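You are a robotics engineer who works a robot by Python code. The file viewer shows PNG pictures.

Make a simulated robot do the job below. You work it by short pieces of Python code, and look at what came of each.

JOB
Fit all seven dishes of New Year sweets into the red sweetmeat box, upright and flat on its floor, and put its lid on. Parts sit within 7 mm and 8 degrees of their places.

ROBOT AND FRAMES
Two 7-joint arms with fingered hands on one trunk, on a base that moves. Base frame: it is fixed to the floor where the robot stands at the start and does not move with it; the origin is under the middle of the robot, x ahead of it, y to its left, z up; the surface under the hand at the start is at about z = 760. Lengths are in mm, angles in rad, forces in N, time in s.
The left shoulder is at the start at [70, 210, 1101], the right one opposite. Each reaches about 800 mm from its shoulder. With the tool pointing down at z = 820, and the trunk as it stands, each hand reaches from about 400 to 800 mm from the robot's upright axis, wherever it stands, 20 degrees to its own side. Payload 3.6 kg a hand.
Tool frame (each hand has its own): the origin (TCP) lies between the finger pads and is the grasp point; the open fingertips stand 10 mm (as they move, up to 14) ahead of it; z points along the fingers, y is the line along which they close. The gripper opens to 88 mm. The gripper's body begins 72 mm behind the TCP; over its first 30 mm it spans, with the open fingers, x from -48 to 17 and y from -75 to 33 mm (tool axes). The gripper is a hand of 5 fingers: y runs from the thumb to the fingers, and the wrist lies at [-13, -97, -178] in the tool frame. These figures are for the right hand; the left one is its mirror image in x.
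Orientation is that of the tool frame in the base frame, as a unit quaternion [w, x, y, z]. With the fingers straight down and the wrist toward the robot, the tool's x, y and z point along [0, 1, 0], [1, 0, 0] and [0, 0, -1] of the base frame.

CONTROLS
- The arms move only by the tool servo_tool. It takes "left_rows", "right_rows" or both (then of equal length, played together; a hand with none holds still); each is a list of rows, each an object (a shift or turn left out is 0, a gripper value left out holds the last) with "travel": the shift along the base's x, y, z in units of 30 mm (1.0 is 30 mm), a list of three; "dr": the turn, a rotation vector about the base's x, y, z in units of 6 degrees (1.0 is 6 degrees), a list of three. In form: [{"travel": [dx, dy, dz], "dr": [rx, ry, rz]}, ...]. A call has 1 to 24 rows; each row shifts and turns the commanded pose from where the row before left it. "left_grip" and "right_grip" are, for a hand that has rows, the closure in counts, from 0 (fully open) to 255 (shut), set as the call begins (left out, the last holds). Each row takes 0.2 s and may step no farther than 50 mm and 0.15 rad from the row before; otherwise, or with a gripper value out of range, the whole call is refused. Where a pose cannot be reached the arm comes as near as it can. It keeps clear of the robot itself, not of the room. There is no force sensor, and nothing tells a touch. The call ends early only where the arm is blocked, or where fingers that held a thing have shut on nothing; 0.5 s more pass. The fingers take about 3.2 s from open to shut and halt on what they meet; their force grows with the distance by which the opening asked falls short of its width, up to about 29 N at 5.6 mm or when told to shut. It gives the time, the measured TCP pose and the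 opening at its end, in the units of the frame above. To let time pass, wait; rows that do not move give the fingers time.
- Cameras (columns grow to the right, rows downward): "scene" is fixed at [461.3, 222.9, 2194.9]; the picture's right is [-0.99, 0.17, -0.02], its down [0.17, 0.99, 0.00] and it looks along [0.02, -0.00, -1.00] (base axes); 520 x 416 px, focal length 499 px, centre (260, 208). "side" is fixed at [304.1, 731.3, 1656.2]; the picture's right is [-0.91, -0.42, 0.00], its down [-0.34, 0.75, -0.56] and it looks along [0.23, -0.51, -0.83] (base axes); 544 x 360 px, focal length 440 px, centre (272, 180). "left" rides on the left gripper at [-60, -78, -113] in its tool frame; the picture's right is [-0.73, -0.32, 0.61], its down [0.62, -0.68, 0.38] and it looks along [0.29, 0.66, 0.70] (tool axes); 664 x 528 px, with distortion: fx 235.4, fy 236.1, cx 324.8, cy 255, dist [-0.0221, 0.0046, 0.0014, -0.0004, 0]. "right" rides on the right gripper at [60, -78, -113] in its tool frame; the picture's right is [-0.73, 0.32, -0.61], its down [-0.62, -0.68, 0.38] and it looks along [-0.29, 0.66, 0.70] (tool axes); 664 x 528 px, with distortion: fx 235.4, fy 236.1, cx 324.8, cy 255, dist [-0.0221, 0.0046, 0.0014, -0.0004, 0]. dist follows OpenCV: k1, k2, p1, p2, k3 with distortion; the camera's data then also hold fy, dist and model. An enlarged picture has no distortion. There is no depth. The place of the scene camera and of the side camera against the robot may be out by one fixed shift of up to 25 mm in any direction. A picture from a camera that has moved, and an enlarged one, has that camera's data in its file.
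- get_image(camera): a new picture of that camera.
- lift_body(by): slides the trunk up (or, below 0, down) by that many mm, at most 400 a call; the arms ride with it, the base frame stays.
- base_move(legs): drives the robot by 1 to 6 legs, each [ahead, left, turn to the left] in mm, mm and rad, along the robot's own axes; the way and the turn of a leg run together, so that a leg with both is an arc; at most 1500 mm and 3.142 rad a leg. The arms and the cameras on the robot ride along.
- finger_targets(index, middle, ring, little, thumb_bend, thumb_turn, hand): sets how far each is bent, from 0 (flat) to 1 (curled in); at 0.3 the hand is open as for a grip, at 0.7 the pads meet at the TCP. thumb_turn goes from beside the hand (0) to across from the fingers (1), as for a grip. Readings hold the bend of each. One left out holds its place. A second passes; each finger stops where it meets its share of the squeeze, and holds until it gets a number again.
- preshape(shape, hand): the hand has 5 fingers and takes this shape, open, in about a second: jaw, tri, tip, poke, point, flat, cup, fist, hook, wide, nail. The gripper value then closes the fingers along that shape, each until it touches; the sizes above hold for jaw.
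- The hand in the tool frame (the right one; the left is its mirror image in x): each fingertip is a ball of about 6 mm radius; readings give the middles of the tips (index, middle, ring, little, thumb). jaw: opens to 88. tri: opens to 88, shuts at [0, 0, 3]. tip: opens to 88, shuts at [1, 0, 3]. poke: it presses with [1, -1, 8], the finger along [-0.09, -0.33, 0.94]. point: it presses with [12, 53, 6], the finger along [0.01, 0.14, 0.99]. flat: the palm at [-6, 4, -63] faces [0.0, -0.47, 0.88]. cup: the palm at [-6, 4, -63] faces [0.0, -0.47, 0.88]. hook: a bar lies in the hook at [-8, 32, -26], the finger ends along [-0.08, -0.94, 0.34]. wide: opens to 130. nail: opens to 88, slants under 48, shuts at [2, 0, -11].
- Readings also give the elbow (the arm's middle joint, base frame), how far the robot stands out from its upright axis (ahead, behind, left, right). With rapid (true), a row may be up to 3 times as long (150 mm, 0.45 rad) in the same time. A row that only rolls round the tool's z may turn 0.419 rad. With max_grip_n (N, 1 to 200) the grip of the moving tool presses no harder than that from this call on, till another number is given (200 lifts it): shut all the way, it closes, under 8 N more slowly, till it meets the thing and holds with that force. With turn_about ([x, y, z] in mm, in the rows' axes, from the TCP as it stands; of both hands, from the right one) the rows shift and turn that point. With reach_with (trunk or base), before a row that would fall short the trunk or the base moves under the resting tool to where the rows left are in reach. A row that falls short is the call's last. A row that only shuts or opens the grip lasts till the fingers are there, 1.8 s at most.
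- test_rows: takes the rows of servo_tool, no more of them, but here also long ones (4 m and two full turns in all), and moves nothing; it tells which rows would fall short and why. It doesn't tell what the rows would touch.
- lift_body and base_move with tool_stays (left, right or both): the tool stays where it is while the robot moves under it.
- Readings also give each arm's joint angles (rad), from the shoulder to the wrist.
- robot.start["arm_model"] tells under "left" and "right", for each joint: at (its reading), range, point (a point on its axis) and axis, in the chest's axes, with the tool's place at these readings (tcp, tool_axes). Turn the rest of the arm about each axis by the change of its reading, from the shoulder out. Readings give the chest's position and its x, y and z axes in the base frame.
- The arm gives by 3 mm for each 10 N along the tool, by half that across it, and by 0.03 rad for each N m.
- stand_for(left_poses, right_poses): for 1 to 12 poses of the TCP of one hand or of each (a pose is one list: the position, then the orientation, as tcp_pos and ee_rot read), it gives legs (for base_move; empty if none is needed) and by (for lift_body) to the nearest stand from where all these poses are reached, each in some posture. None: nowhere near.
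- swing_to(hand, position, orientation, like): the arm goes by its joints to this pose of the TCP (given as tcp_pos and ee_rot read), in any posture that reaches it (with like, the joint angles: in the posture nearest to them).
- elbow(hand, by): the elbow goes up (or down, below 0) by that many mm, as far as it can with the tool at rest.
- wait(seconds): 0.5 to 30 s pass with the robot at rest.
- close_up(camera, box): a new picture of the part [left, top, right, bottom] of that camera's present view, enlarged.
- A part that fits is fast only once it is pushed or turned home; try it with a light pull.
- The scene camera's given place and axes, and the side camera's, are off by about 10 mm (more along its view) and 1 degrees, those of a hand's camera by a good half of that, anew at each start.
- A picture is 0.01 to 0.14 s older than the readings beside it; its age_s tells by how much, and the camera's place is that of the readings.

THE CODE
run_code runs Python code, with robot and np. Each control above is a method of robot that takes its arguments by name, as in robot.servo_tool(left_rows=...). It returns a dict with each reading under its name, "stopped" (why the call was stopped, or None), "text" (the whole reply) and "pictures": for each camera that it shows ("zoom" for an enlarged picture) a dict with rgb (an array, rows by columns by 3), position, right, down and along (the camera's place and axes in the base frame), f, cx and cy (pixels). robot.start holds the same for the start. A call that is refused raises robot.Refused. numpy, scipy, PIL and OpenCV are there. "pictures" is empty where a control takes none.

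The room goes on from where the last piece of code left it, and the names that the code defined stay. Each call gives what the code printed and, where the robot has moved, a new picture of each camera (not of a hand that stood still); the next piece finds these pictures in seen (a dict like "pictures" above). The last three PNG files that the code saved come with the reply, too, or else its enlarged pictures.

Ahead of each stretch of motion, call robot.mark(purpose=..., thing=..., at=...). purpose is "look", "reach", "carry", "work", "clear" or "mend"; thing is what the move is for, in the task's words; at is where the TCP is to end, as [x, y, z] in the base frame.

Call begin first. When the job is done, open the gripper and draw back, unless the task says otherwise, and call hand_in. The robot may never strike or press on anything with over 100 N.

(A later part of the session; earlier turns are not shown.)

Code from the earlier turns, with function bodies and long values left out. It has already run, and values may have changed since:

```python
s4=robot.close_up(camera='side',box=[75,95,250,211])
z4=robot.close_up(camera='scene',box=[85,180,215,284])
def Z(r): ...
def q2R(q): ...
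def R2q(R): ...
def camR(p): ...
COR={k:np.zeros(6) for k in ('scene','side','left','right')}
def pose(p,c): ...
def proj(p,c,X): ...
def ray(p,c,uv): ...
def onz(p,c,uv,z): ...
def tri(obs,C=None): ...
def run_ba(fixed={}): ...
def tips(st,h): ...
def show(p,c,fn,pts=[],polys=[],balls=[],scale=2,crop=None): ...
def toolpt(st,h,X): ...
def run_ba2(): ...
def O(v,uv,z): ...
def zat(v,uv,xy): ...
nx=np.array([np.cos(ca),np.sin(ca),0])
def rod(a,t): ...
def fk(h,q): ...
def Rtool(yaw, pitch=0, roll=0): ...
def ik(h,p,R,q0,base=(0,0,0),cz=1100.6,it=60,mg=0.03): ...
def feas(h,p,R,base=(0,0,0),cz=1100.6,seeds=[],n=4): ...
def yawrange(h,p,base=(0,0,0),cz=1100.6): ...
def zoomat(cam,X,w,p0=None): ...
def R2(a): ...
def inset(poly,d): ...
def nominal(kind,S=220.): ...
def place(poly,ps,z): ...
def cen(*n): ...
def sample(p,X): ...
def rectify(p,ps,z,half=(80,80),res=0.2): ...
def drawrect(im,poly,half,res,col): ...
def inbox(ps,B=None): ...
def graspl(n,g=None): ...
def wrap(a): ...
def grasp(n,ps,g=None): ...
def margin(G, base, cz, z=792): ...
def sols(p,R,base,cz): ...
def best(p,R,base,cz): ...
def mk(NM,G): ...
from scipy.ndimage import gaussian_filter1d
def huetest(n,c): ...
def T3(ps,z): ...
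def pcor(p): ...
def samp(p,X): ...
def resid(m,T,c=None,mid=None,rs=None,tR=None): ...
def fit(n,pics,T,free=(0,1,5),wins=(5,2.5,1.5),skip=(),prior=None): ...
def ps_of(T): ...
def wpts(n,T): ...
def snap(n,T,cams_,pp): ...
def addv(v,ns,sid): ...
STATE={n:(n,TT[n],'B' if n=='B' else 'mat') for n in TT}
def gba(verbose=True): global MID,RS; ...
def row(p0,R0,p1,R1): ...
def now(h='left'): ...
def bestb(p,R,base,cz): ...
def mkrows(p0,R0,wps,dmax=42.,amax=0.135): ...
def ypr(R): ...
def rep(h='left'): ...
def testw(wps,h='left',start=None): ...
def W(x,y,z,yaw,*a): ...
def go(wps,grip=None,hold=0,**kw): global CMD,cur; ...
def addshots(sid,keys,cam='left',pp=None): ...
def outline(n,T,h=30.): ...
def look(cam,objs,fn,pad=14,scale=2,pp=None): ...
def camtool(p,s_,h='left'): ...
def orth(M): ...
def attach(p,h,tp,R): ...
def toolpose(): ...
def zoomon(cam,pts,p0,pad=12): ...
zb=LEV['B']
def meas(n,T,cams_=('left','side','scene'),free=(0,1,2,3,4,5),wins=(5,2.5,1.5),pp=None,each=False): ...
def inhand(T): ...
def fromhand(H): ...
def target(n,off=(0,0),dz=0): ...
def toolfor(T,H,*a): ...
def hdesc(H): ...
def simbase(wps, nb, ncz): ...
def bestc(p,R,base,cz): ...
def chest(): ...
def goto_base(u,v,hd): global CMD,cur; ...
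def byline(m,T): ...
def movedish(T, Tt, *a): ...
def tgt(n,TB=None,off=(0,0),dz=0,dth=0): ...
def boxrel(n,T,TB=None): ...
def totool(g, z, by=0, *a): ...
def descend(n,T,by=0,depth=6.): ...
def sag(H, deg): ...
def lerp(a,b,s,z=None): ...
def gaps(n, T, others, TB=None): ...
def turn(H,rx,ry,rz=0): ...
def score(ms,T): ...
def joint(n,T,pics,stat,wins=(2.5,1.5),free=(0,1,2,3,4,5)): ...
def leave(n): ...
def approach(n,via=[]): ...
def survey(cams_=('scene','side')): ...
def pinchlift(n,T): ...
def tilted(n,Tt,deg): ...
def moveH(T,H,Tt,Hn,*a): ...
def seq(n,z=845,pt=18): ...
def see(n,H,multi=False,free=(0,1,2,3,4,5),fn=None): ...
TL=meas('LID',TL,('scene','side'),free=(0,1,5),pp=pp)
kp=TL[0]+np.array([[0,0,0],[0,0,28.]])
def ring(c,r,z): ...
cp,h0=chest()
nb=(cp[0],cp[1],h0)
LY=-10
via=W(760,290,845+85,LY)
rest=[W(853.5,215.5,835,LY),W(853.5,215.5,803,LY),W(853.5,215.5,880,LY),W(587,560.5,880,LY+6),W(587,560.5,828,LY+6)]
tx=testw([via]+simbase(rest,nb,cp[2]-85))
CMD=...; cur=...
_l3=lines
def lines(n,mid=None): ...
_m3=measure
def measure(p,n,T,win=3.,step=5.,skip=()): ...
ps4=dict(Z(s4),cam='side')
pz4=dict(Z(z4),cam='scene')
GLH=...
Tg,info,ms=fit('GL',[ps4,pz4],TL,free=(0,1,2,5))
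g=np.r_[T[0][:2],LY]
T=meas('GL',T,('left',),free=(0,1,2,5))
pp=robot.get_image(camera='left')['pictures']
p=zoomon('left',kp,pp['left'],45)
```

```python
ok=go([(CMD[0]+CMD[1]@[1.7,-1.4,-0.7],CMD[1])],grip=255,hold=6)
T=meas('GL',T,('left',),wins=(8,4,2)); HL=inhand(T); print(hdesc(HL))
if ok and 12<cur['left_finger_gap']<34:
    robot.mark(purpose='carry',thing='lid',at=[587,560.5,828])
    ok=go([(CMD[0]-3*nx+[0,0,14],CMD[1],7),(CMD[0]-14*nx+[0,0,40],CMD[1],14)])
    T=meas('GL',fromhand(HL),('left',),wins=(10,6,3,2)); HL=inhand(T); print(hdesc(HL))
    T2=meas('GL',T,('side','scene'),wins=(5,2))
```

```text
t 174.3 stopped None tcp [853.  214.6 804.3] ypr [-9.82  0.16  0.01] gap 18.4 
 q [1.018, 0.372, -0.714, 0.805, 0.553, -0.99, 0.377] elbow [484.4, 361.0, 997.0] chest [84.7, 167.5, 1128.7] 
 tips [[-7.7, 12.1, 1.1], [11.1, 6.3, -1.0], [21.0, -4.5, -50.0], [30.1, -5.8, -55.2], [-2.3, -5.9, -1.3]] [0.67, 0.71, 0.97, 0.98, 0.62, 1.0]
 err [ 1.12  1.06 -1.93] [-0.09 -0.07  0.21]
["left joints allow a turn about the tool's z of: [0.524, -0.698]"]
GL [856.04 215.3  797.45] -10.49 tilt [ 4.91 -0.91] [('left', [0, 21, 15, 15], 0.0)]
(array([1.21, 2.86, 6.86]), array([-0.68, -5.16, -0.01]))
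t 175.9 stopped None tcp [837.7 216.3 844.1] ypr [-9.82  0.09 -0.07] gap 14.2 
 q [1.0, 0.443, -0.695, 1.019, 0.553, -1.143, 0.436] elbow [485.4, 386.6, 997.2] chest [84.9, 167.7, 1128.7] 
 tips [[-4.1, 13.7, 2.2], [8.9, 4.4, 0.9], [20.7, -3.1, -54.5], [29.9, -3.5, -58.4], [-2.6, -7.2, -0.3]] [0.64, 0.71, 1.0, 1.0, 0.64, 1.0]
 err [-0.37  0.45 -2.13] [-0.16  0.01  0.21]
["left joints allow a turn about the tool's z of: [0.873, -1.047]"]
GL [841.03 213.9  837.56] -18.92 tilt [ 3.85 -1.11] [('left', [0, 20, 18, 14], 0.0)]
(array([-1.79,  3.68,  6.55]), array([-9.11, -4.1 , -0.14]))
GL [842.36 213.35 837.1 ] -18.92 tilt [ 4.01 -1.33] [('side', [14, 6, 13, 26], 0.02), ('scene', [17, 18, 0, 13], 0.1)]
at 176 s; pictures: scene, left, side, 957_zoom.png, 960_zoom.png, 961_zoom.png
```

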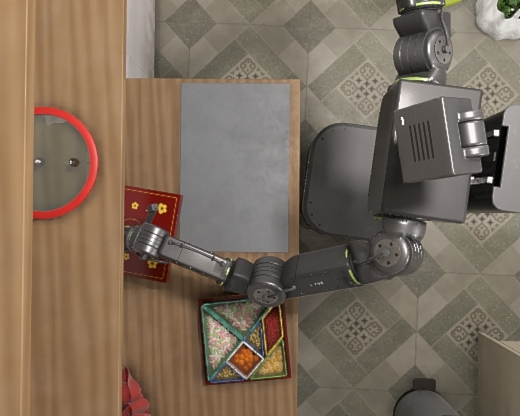

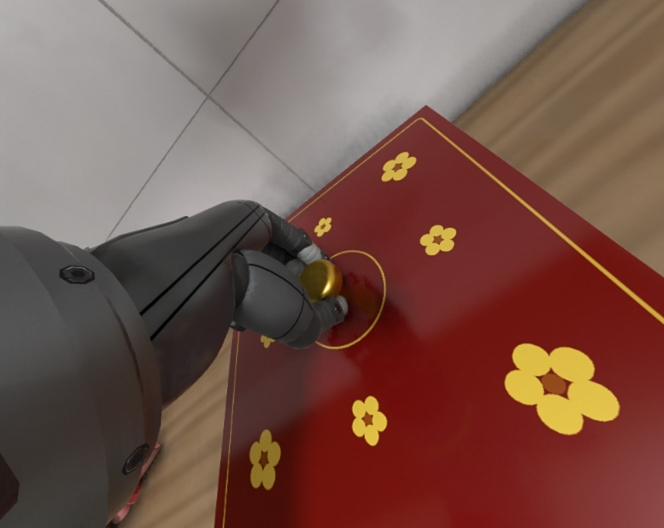

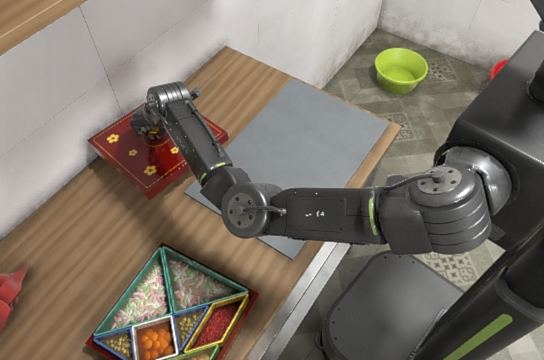

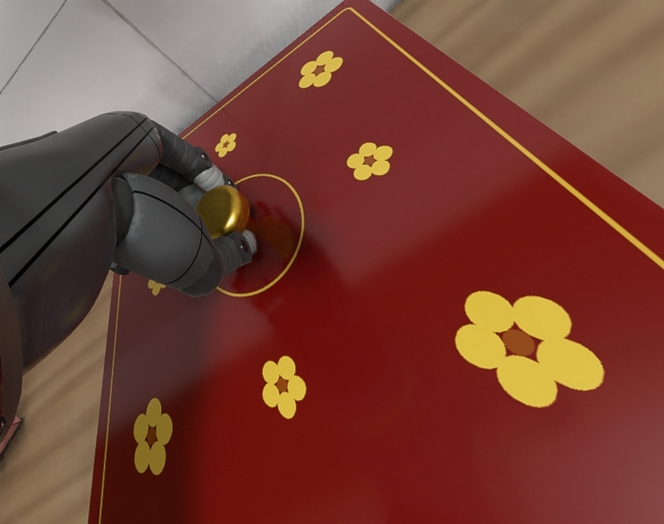

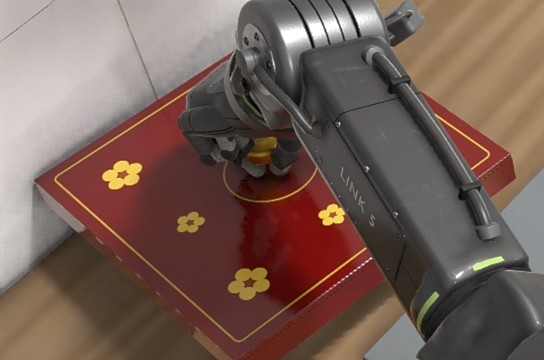

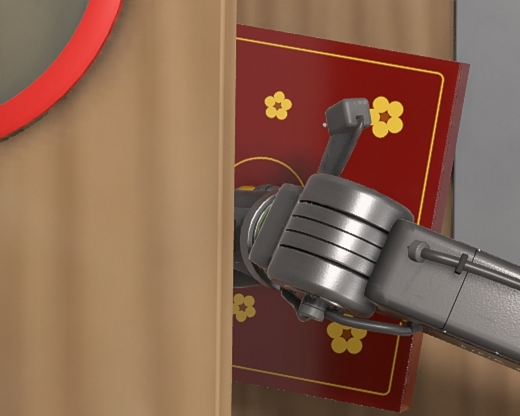

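```python
def lidt(dz=0): return T3(ps_of(STATE['B'][1]),zb+24+dz)
def seelid(H,wins=(10,5,2.5,1.5)):
    pp={c:robot.get_image(camera=c)['pictures'][c] for c in ('left','side','scene')}
    T0=fromhand(H); pts=np.concatenate(outline('LID',T0)+[wpts('LID',T0)])
    pics=[p for p in (zoomon(c,pts,pp[c],28 if c=='left' else 8) for c in pp) if p is not None]
    c=[]
    for rz in (0,-6,6):
        Tc,info,ms=fit('GL',pics,fromhand(turn(H,0,0,rz)),free=range(6),wins=wins); c.append((sum(len(m['i']) for m in ms),Tc))
    T=max(c,key=lambda a:a[0])[1]; T,dc=joint('GL',T,pics,[])
    t0_,R0_=pose(pics[0],COR['left']); t1_,R1_=pose(pics[0],COR['left']+dc); Rd=R0_@R1_.T
    Hn=inhand((t0_+Rd@(T[0]-t1_),Rd@T[1])); L=lidt()
    rel=np.r_[L[1].T@(T[0]-24*T[1][:,2]-L[0]+[0,0,24]),wrap(ps_of(T)[2]-ps_of(L)[2])]
    print('lid hand',hdesc(Hn),'rel',rel,'tilt',np.degrees(T[1][:2,2])); return T,Hn,rel
w=toolfor(lidt(42),HL); m1=lerp(CMD,w,0.12,858); m1=(m1[0],toolfor(T3(np.r_[0,0,-15],0),HL)[1],22)
tx=testw([m1,w,toolfor(lidt(),HL)]); print(w[0],ypr(w[1]),tx)
if 'every' in tx:
    ok=go([m1,w+(32,)]); T,HL,rel=seelid(HL)
```

```text
[582.69 562.01 859.11] [ 5.32  4.07 -0.51] every row is in reach
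t 180.3 stopped None tcp [583.3 562.9 859.4] ypr [ 5.22  4.1  -0.76] gap 13.3 
 q [0.298, 2.018, -1.052, 2.075, 0.401, -0.356, 1.688] elbow [277.2, 631.2, 1238.9] chest [84.7, 169.2, 1131.4] 
 tips [[-7.8, 11.1, 1.3], [6.6, 5.8, 0.9], [20.7, -3.1, -54.5], [29.9, -3.5, -58.4], [5.3, -5.6, -1.1]] [0.68, 0.71, 1.0, 1.0, 0.64, 1.0]
 err [0.61 0.89 0.29] [-0.24 -0.05 -0.12]
["left joints allow a turn about the tool's z of: [6.283, -1.047]"]
   [('left', [7, 18, 25]), ('side', [3, 17, 26, 15]), ('scene', [14, 26, 26, 26])] [] dc [-0.4   0.41  0.59 -0.1   0.02 -0.07]
lid hand (array([-3.6 ,  1.09,  5.38]), array([-31.19,  -5.01, -11.49])) rel [ -3.89  -4.23  43.23 -21.92] tilt [5.38 8.53]
at 180 s; pictures: scene, left, side, 968_zoom.png, 969_zoom.png
```

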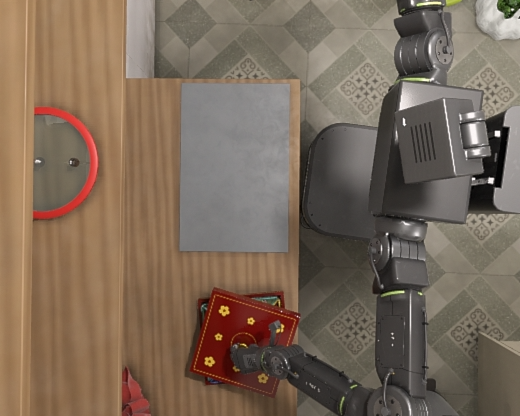

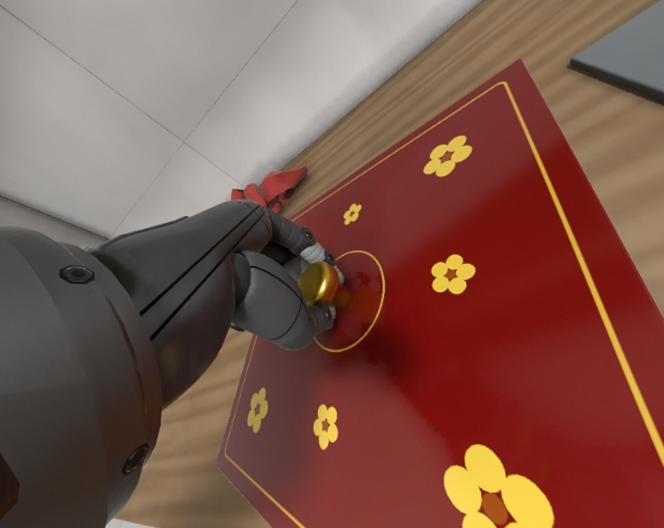

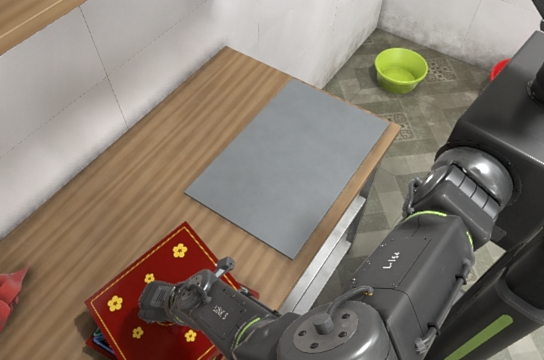

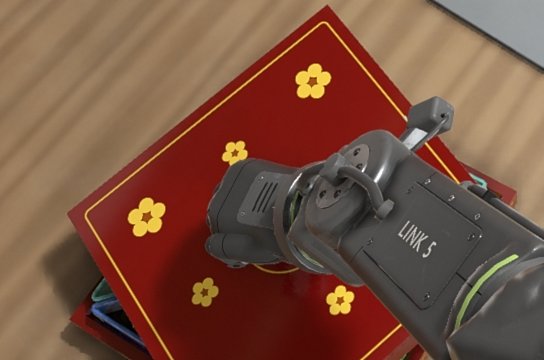

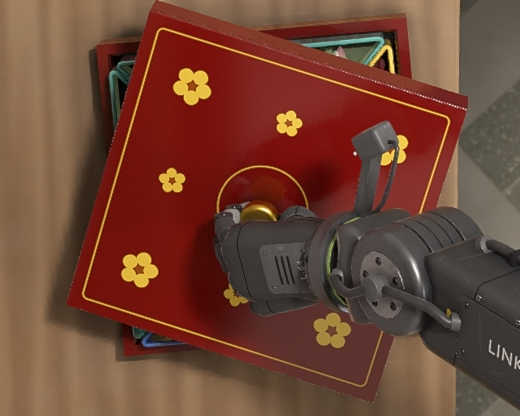

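```python
w=movedish(T,lidt(36)); tx=testw([w,movedish(T,lidt(0))]); print(w[0],ypr(w[1]),tx)
if 'every' in tx:
    ok=go([w],grip=255,max_grip_n=9); T,HL,rel=seelid(HL)
```

```text
[583.52 560.54 852.4 ] [26.23 10.19  7.64] every row is in reach
t 182.0 stopped None tcp [583.4 560.8 851.4] ypr [26.12 10.    7.87] gap 16.1 
 q [0.323, 1.843, -0.963, 2.203, 0.403, -1.045, 1.827] elbow [294.1, 642.0, 1193.8] chest [84.7, 169.0, 1131.4] 
 tips [[-6.9, 12.7, 3.0], [6.3, 8.9, 2.1], [20.7, -3.1, -54.5], [29.9, -3.5, -58.4], [-0.2, -9.8, 0.6]] [0.64, 0.68, 1.0, 1.0, 0.63, 1.0]
 err [-0.12  0.26 -1.  ] [ 0.12  0.27 -0.07]
["left joints allow a turn about the tool's z of: [6.109, -0.349]"]
   [('left', [6, 17, 22]), ('side', [6, 15, 26, 6]), ('scene', [9, 26, 26, 26])] [] dc [-0.59 -0.39  0.19  0.   -0.02 -0.09]
lid hand (array([-8.83,  0.54,  6.82]), array([-19.96,  -4.05, -14.93])) rel [ 3.85 -6.92 33.41 10.72] tilt [-3.3   3.86]
at 182 s; pictures: scene, left, side, 976_zoom.png, 977_zoom.png
```

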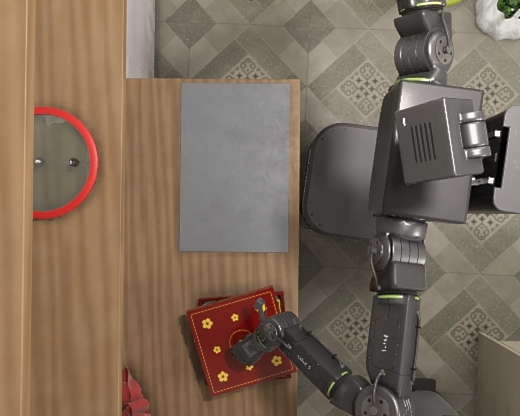

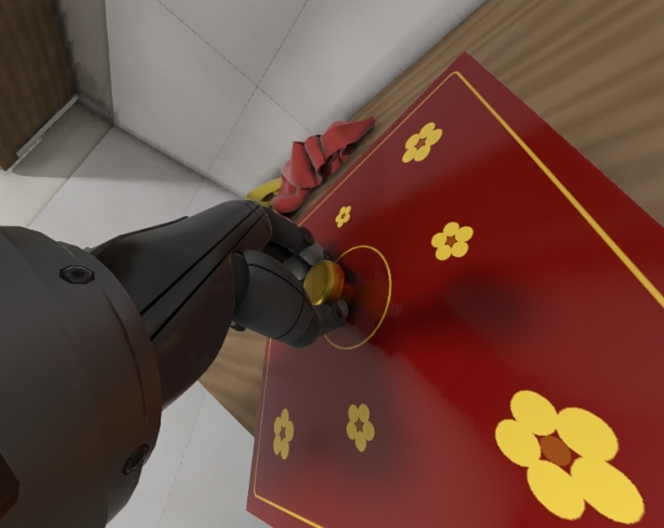

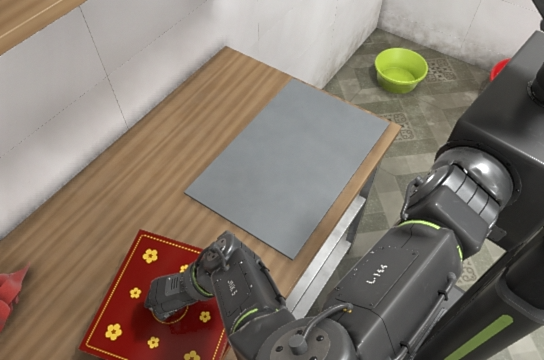

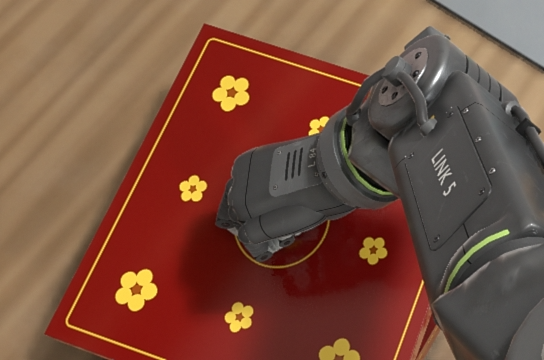

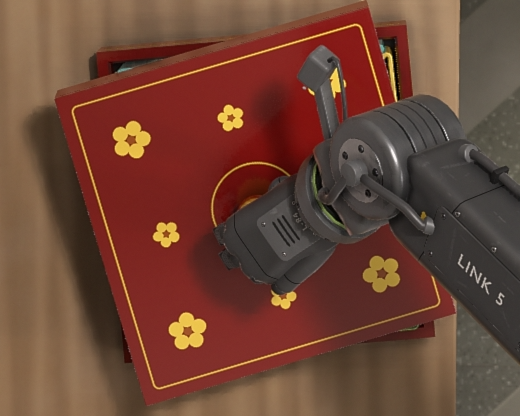

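```python
wps=[movedish(T,lidt(24),6),movedish(T,lidt(19),6)]; tx=testw(wps+[movedish(T,lidt(0))]); print(wps[0][0],ypr(wps[0][1]),tx)
if 'every' in tx:
    ok=go(wps); T,HL,rel=seelid(HL)
```

```text
[583.03 566.43 843.77] [14.69  8.9  12.63] every row is in reach
t 183.1 stopped None tcp [584.3 565.8 839.3] ypr [14.96  8.72 12.49] gap 15.8 
 q [0.284, 1.855, -0.995, 2.169, 0.307, -0.915, 1.721] elbow [297.0, 638.6, 1195.1] chest [84.8, 169.2, 1131.4] 
 tips [[-6.9, 12.7, 3.0], [6.3, 8.9, 2.1], [20.7, -3.1, -54.5], [29.9, -3.5, -58.4], [0.1, -8.6, 1.4]] [0.64, 0.68, 1.0, 1.0, 0.63, 1.0]
 err [ 1.27 -0.63  0.53] [-0.18  0.13  0.25]
["left joints allow a turn about the tool's z of: [5.934, -0.524]"]
   [('left', [4, 17, 22]), ('side', [5, 13, 26, 9]), ('scene', [12, 26, 26, 26])] [] dc [-0.36  0.43  0.96 -0.    0.   -0.01]
lid hand (array([-9.68, -0.41,  7.16]), array([-18.98,  -2.94, -17.73])) rel [ 1.23 -2.4  19.08  0.9 ] tilt [-1.23  3.23]
at 183 s; pictures: scene, left, side, 984_zoom.png, 985_zoom.png
```

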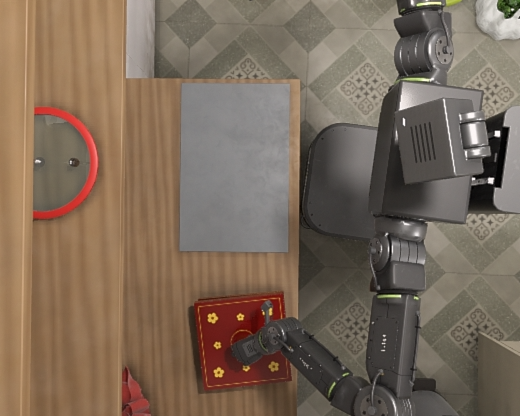

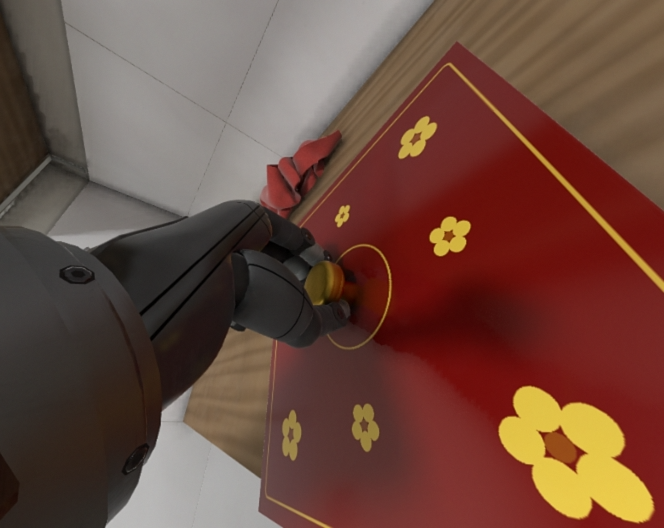

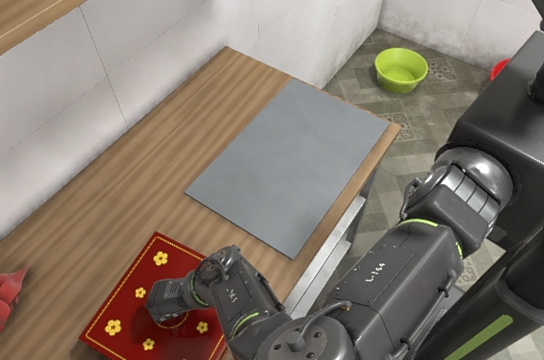

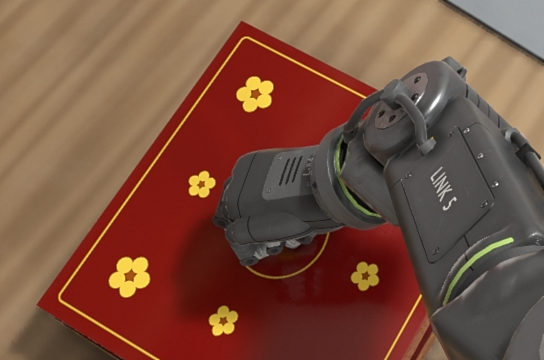

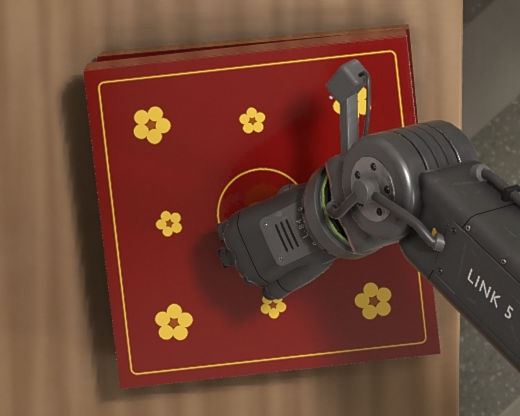

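```python
wps=[movedish(T,lidt(17),4),movedish(T,lidt(6),4)]; tx=testw(wps); print(tx)
if 'every' in tx:
    ok=go(wps); T,HL,rel=seelid(HL)
```

```text
every row is in reach
t 184.2 stopped None tcp [583.  566.2 825.8] ypr [13.31  8.23 16.03] gap 16.6 
 q [0.26, 1.805, -0.981, 2.15, 0.286, -0.967, 1.663] elbow [303.0, 638.8, 1183.1] chest [84.9, 169.1, 1131.4] 
 tips [[-7.6, 12.3, 2.5], [6.3, 8.9, 2.1], [20.7, -3.1, -54.5], [29.9, -3.5, -58.4], [-1.4, -10.6, 1.1]] [0.65, 0.68, 1.0, 1.0, 0.63, 1.0]
 err [ 0.22 -0.86 -0.34] [-0.14  0.26  0.04]
["left joints allow a turn about the tool's z of: [5.934, -0.349]"]
   [('left', [3, 17, 22, 3]), ('side', [5, 12, 26, 8]), ('scene', [12, 24, 26, 26])] [] dc [-0.87  0.27  1.18  0.02 -0.04 -0.02]
lid hand (array([-9.68, -0.07,  6.67]), array([-19.19,  -2.48, -18.2 ])) rel [-0.3  -0.14  6.09 -0.56] tilt [-0.25  0.43]
at 184 s; pictures: scene, left, side, 992_zoom.png, 993_zoom.png
```

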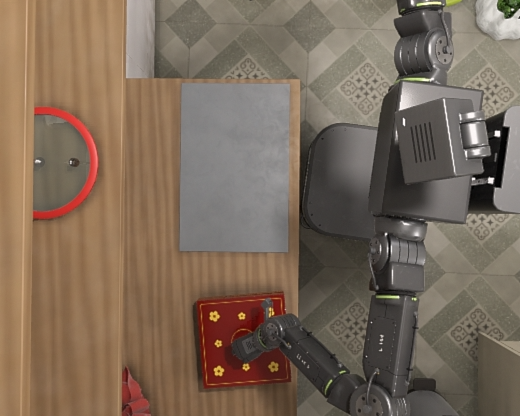

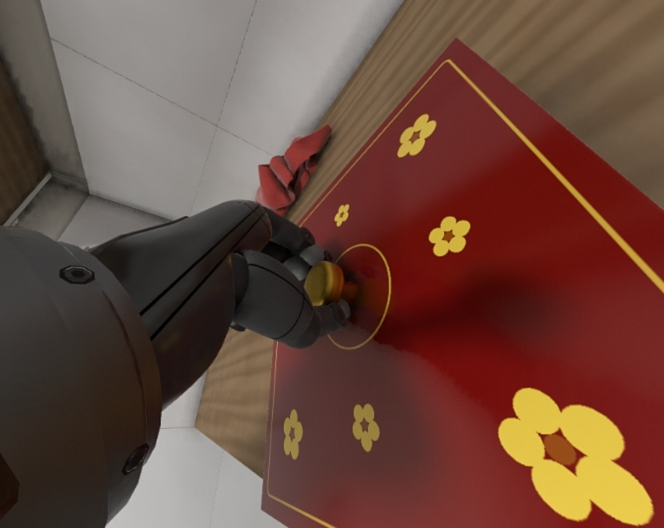

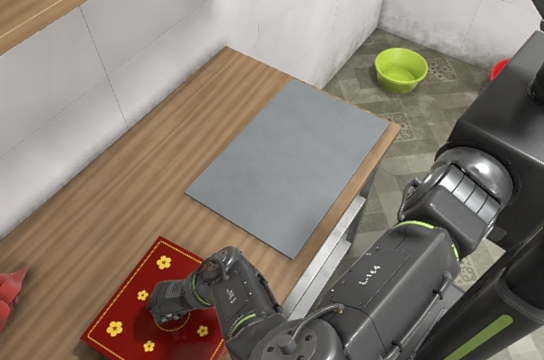

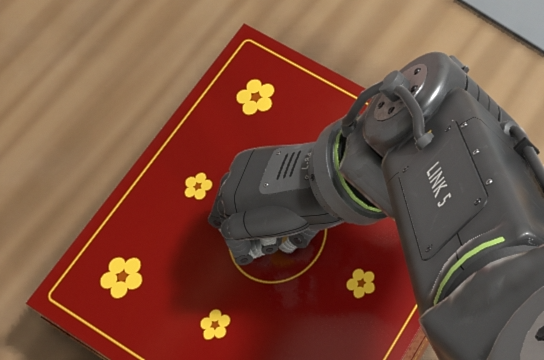

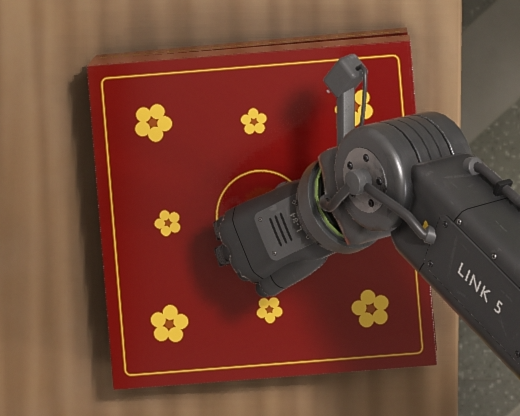

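```python
robot.mark(purpose='work',thing='lid',at=(now()[0]+[0,0,-7]).round().tolist())
ok=go([movedish(T,lidt(2),4),movedish(T,lidt(-2.5),2.5)]); T,HL,rel=seelid(HL)
```

```text
t 185.2 stopped None tcp [582.9 565.7 822.6] ypr [13.77  8.36 16.49] gap 15.5 
 q [0.255, 1.778, -0.976, 2.14, 0.281, -0.993, 1.658] elbow [304.0, 640.3, 1174.6] chest [82.9, 168.3, 1132.1] 
 tips [[-7.6, 12.3, 2.5], [6.6, 8.1, 3.3], [20.7, -3.1, -54.5], [29.9, -3.5, -58.4], [0.4, -9.8, 0.8]] [0.64, 0.67, 1.0, 1.0, 0.64, 1.0]
 err [-0.28 -1.2   4.99] [-0.1  -0.02  0.  ]
["left joints allow a turn about the tool's z of: [5.934, -0.349]"]
   [('left', [3, 17, 22, 1]), ('side', [4, 12, 26, 8]), ('scene', [11, 24, 26, 26])] [] dc [-0.07  0.24  1.16 -0.01  0.   -0.02]
lid hand (array([-8.94,  0.61,  6.89]), array([-19.7 ,  -2.47, -18.26])) rel [-0.1   0.08  2.2  -0.51] tilt [-0.07  0.01]
at 185 s; pictures: scene, left, side, 999_zoom.png, 1000_zoom.png
```

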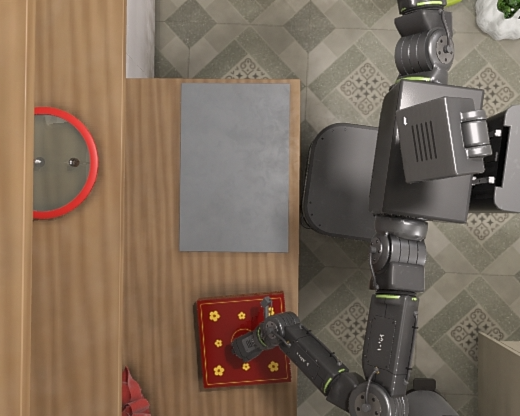

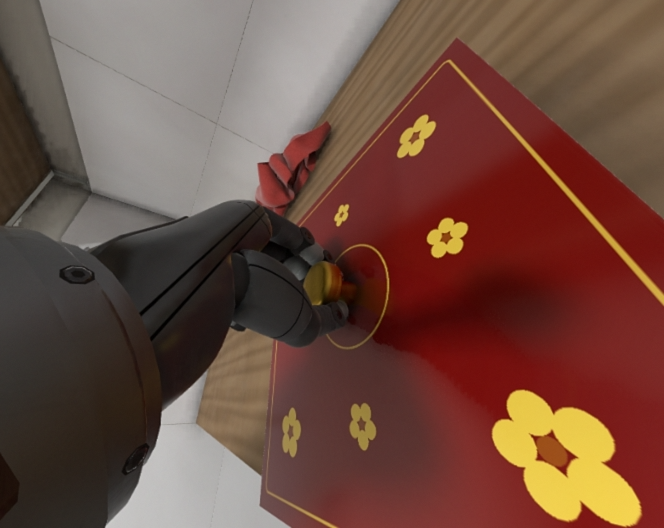

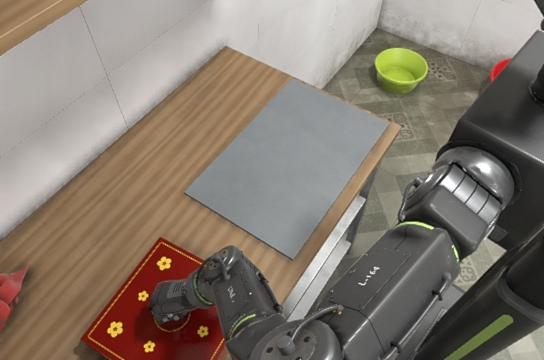

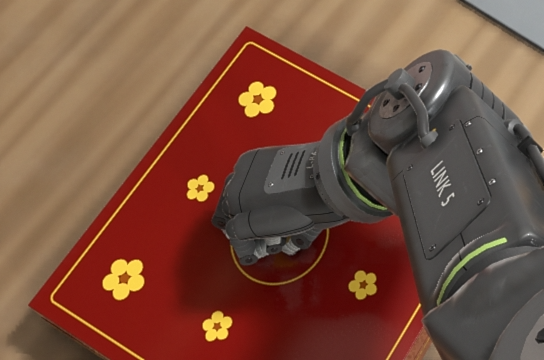

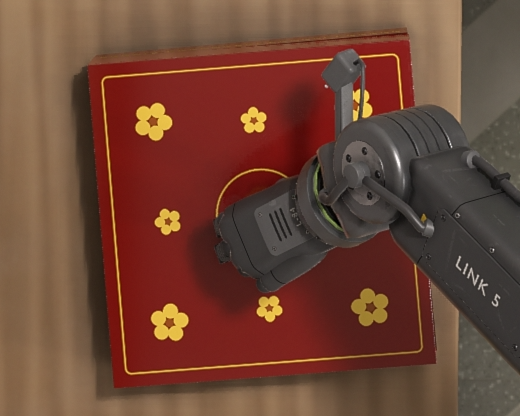

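```python
endp=W(500,400,960,0)
robot.mark(purpose='clear',thing='lid',at=endp[0].tolist())
ok=go([(CMD[0]+[0,0,4],CMD[1])])
ok=go([(CMD[0]+[0,0,5.5],CMD[1],0.7)],grip=100)
T,HL,rel=seelid(inhand(T),wins=(6,3,1.5)); ft=cur['left_fingertips']
if ok and ft[4][1]<-26 and ft[0][1]>26 and ft[1][1]>26:
    wps=[(CMD[0]+[0,0,40],CMD[1],14),endp]; tx=testw(wps); print(tx)
    if 'every' not in tx: wps=[wps[0],W(587,500,960,0)]; tx=testw(wps); print(tx)
    if 'every' in tx: ok=go(wps,grip=0)
    pp={c:robot.get_image(camera=c)['pictures'][c] for c in ('left','side','scene')}
    T=meas('GL',T,('side','scene'),pp=pp); L=lidt(); print(L[1].T@(T[0]-L[0]),ps_of(T)[2]-ps_of(L)[2])
    cn=place(nominal('B'),ps_of(L),zb)[1]
    for c,fn in (('side','a.png'),('left','b.png')):
        p=zoomon(c,cn+np.array([[0,0,30],[0,0,-30],[40,0,0],[0,40,0]]),pp[c],8)
        if p: _=show(p,COR[c],fn,scale=2)
    p=zoomon('scene',wpts('B',STATE['B'][1]),pp['scene'],8); _=show(p,COR['scene'],'c.png',scale=1)
```

```text
t 185.7 stopped None tcp [583.  566.1 822.9] ypr [13.7   8.25 16.41] gap 15.4 
 q [0.257, 1.785, -0.976, 2.143, 0.286, -0.991, 1.658] elbow [306.5, 637.3, 1174.2] chest [83.5, 168.4, 1130.7] 
 tips [[-7.6, 12.3, 2.5], [6.6, 8.1, 3.3], [20.7, -3.1, -54.5], [29.9, -3.5, -58.4], [0.4, -9.8, 0.8]] [0.64, 0.68, 1.0, 1.0, 0.64, 1.0]
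 err [-0.18 -0.8   1.29] [-0.2   0.07 -0.08]
["left joints allow a turn about the tool's z of: [5.934, -0.349]"]
t 189.7 stopped None tcp [582.1 565.3 827.8] ypr [13.53  8.3  16.34] gap 51.7 
 q [0.26, 1.799, -0.976, 2.155, 0.29, -0.991, 1.66] elbow [302.7, 640.2, 1180.1] chest [83.7, 168.5, 1130.9] 
 tips [[-7.5, 32.8, 3.1], [7.2, 32.8, 3.4], [20.6, -6.0, -46.1], [30.1, -7.1, -51.5], [0.5, -31.9, 1.7]] [0.46, 0.46, 0.95, 0.96, 0.47, 1.0]
 err [-1.08 -1.6   0.69] [-0.26  0.01 -0.26]
["left joints allow a turn about the tool's z of: [6.109, -0.349]"]
   [('left', [5, 17, 21]), ('side', [5, 12, 26, 8]), ('scene', [11, 24, 26, 26])] [] dc [-0.02  0.59  1.69 -0.08 -0.03 -0.  ]
lid hand (array([-10.68,   0.78,  11.37]), array([-19.51,  -2.54, -18.18])) rel [-0.12  0.05  2.35 -0.52] tilt [-0.03  0.06]
left hand would fall short: row 2 (row 2: joint 4 at its end (1 is at the shoulder); short by 78.0 mm and 0.157 rad; the last pose is in reach with the trunk moved by -150.0 mm; with reach_with the robot looks for a place from which the rows are in reach)
every row is in reach
t 191.7 stopped None tcp [586.  499.9 959.1] ypr [ 0.08 -0.24  0.57] gap 83.3 
 q [0.178, 2.29, -0.693, 2.21, 1.194, -0.368, 1.14] elbow [272.0, 586.0, 1321.1] chest [83.4, 168.5, 1130.8] 
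 tips [[-8.6, 48.7, 2.2], [6.8, 49.5, 3.6], [20.6, -6.0, -46.1], [30.1, -7.1, -51.5], [0.2, -50.6, 1.2]] [0.3, 0.3, 0.95, 0.96, 0.34, 0.97]
 err [-1.  -0.1 -0.9] [0.57 0.24 0.08]
["left joints allow a turn about the tool's z of: [0.0, -2.443]"]
GL [586.98 560.63 812.98] -4.31 tilt [0.01 0.06] [('side', [16, 8, 21, 8], 0.1), ('scene', [10, 26, 26, 26], 0.08)]
[0.   0.07 2.13] -0.5082505827246444
at 192 s; pictures: scene, left, side, a.png, b.png, c.png
```

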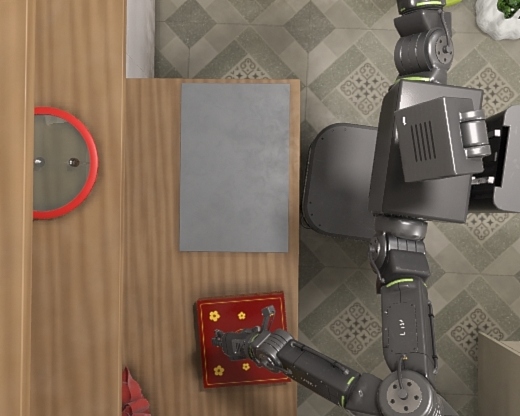

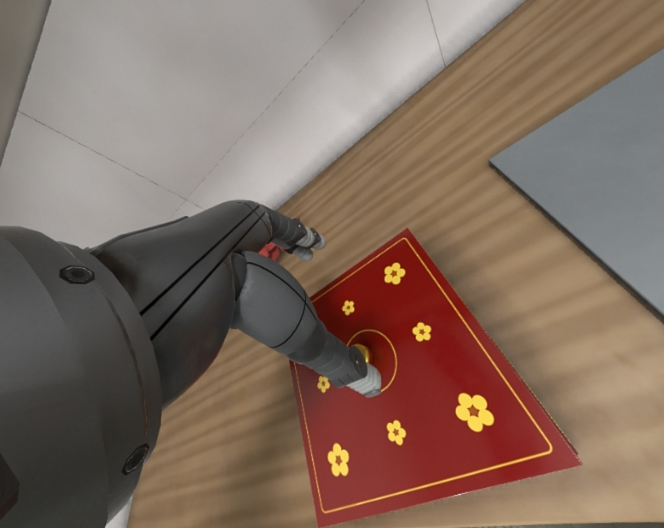

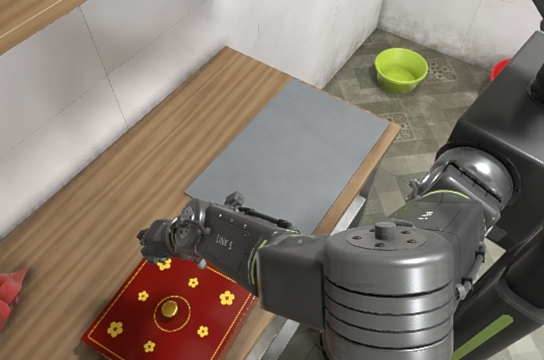

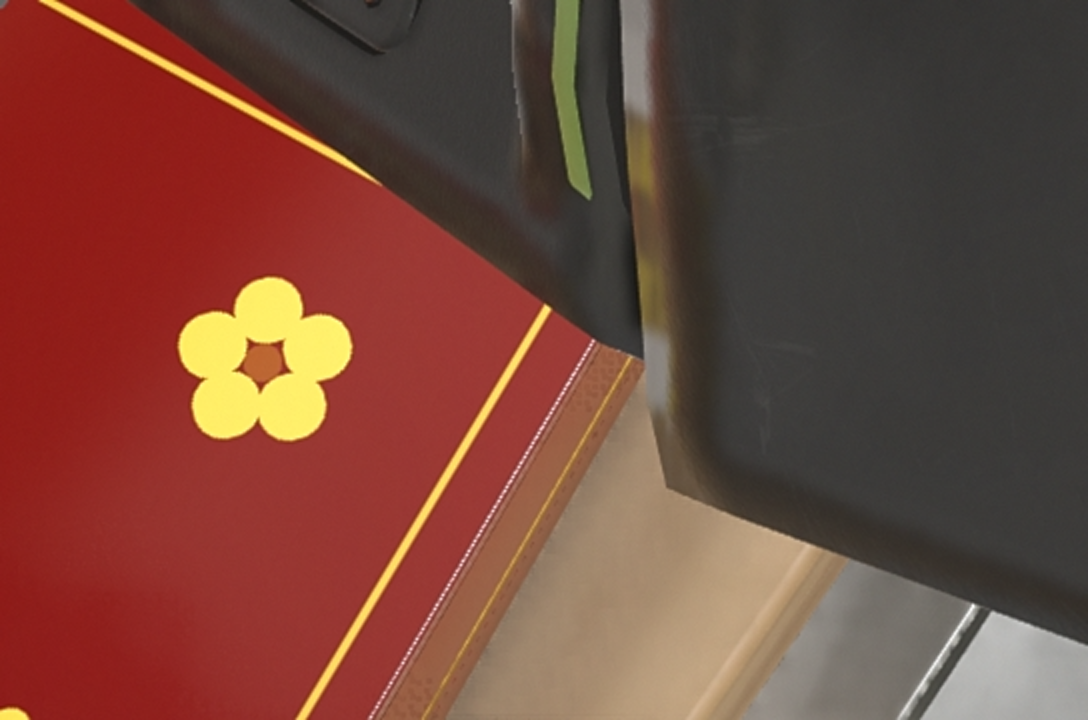

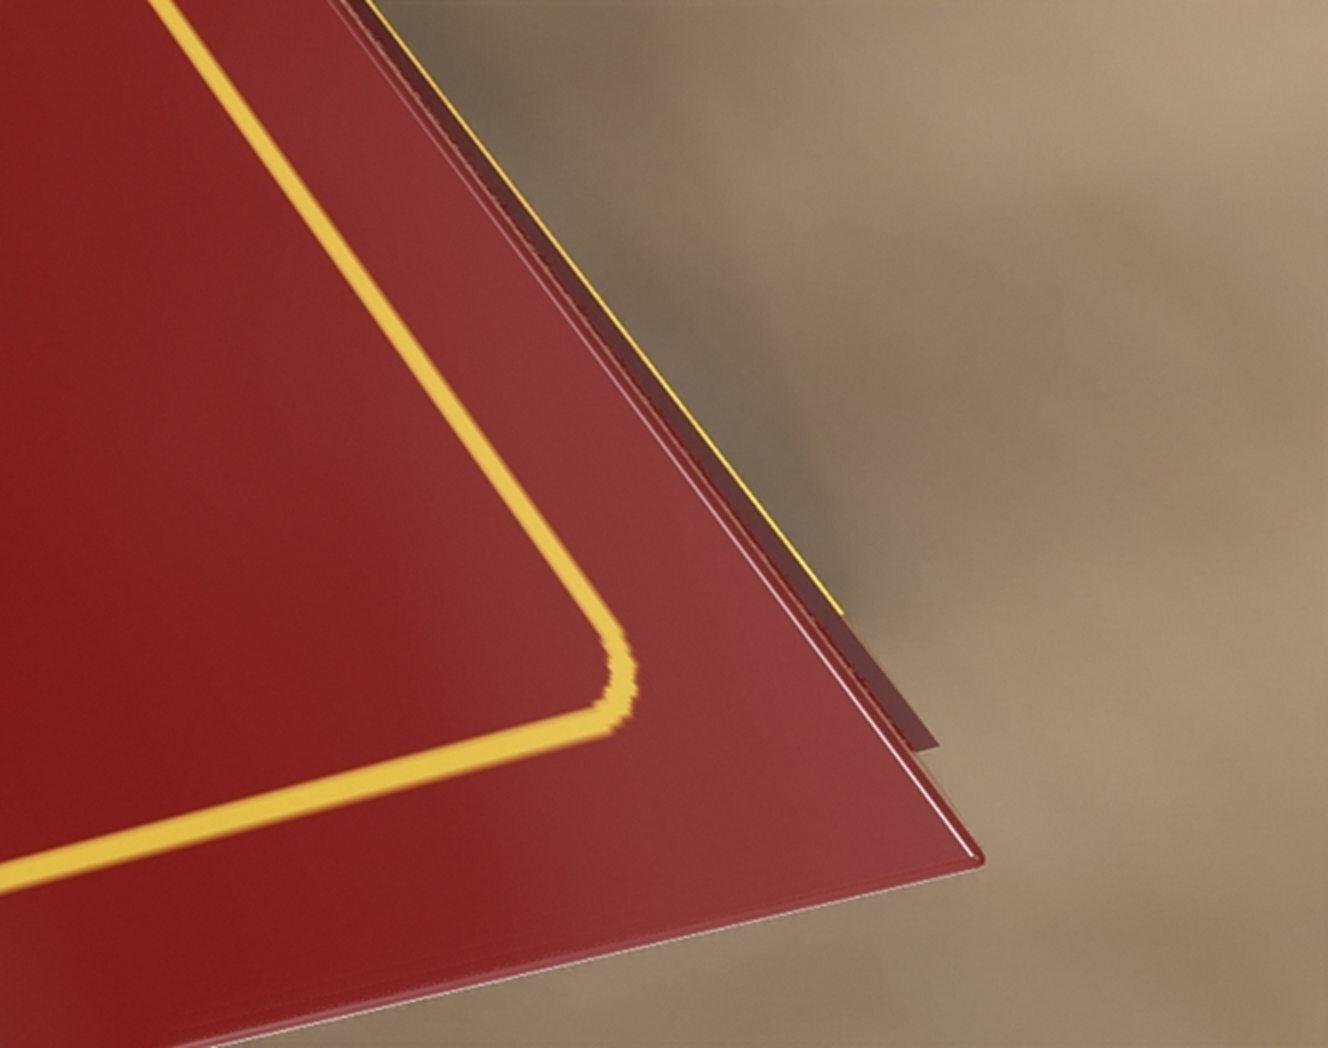

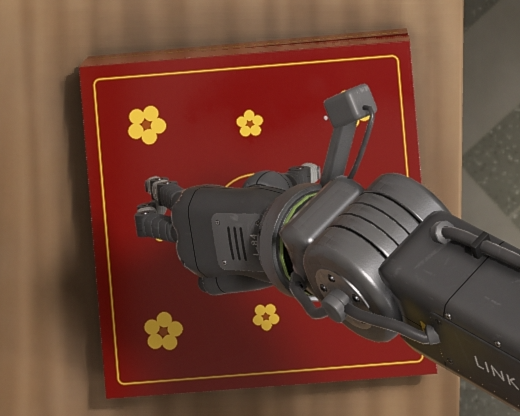

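Request:
hand_in()

```text
Handed in.
```

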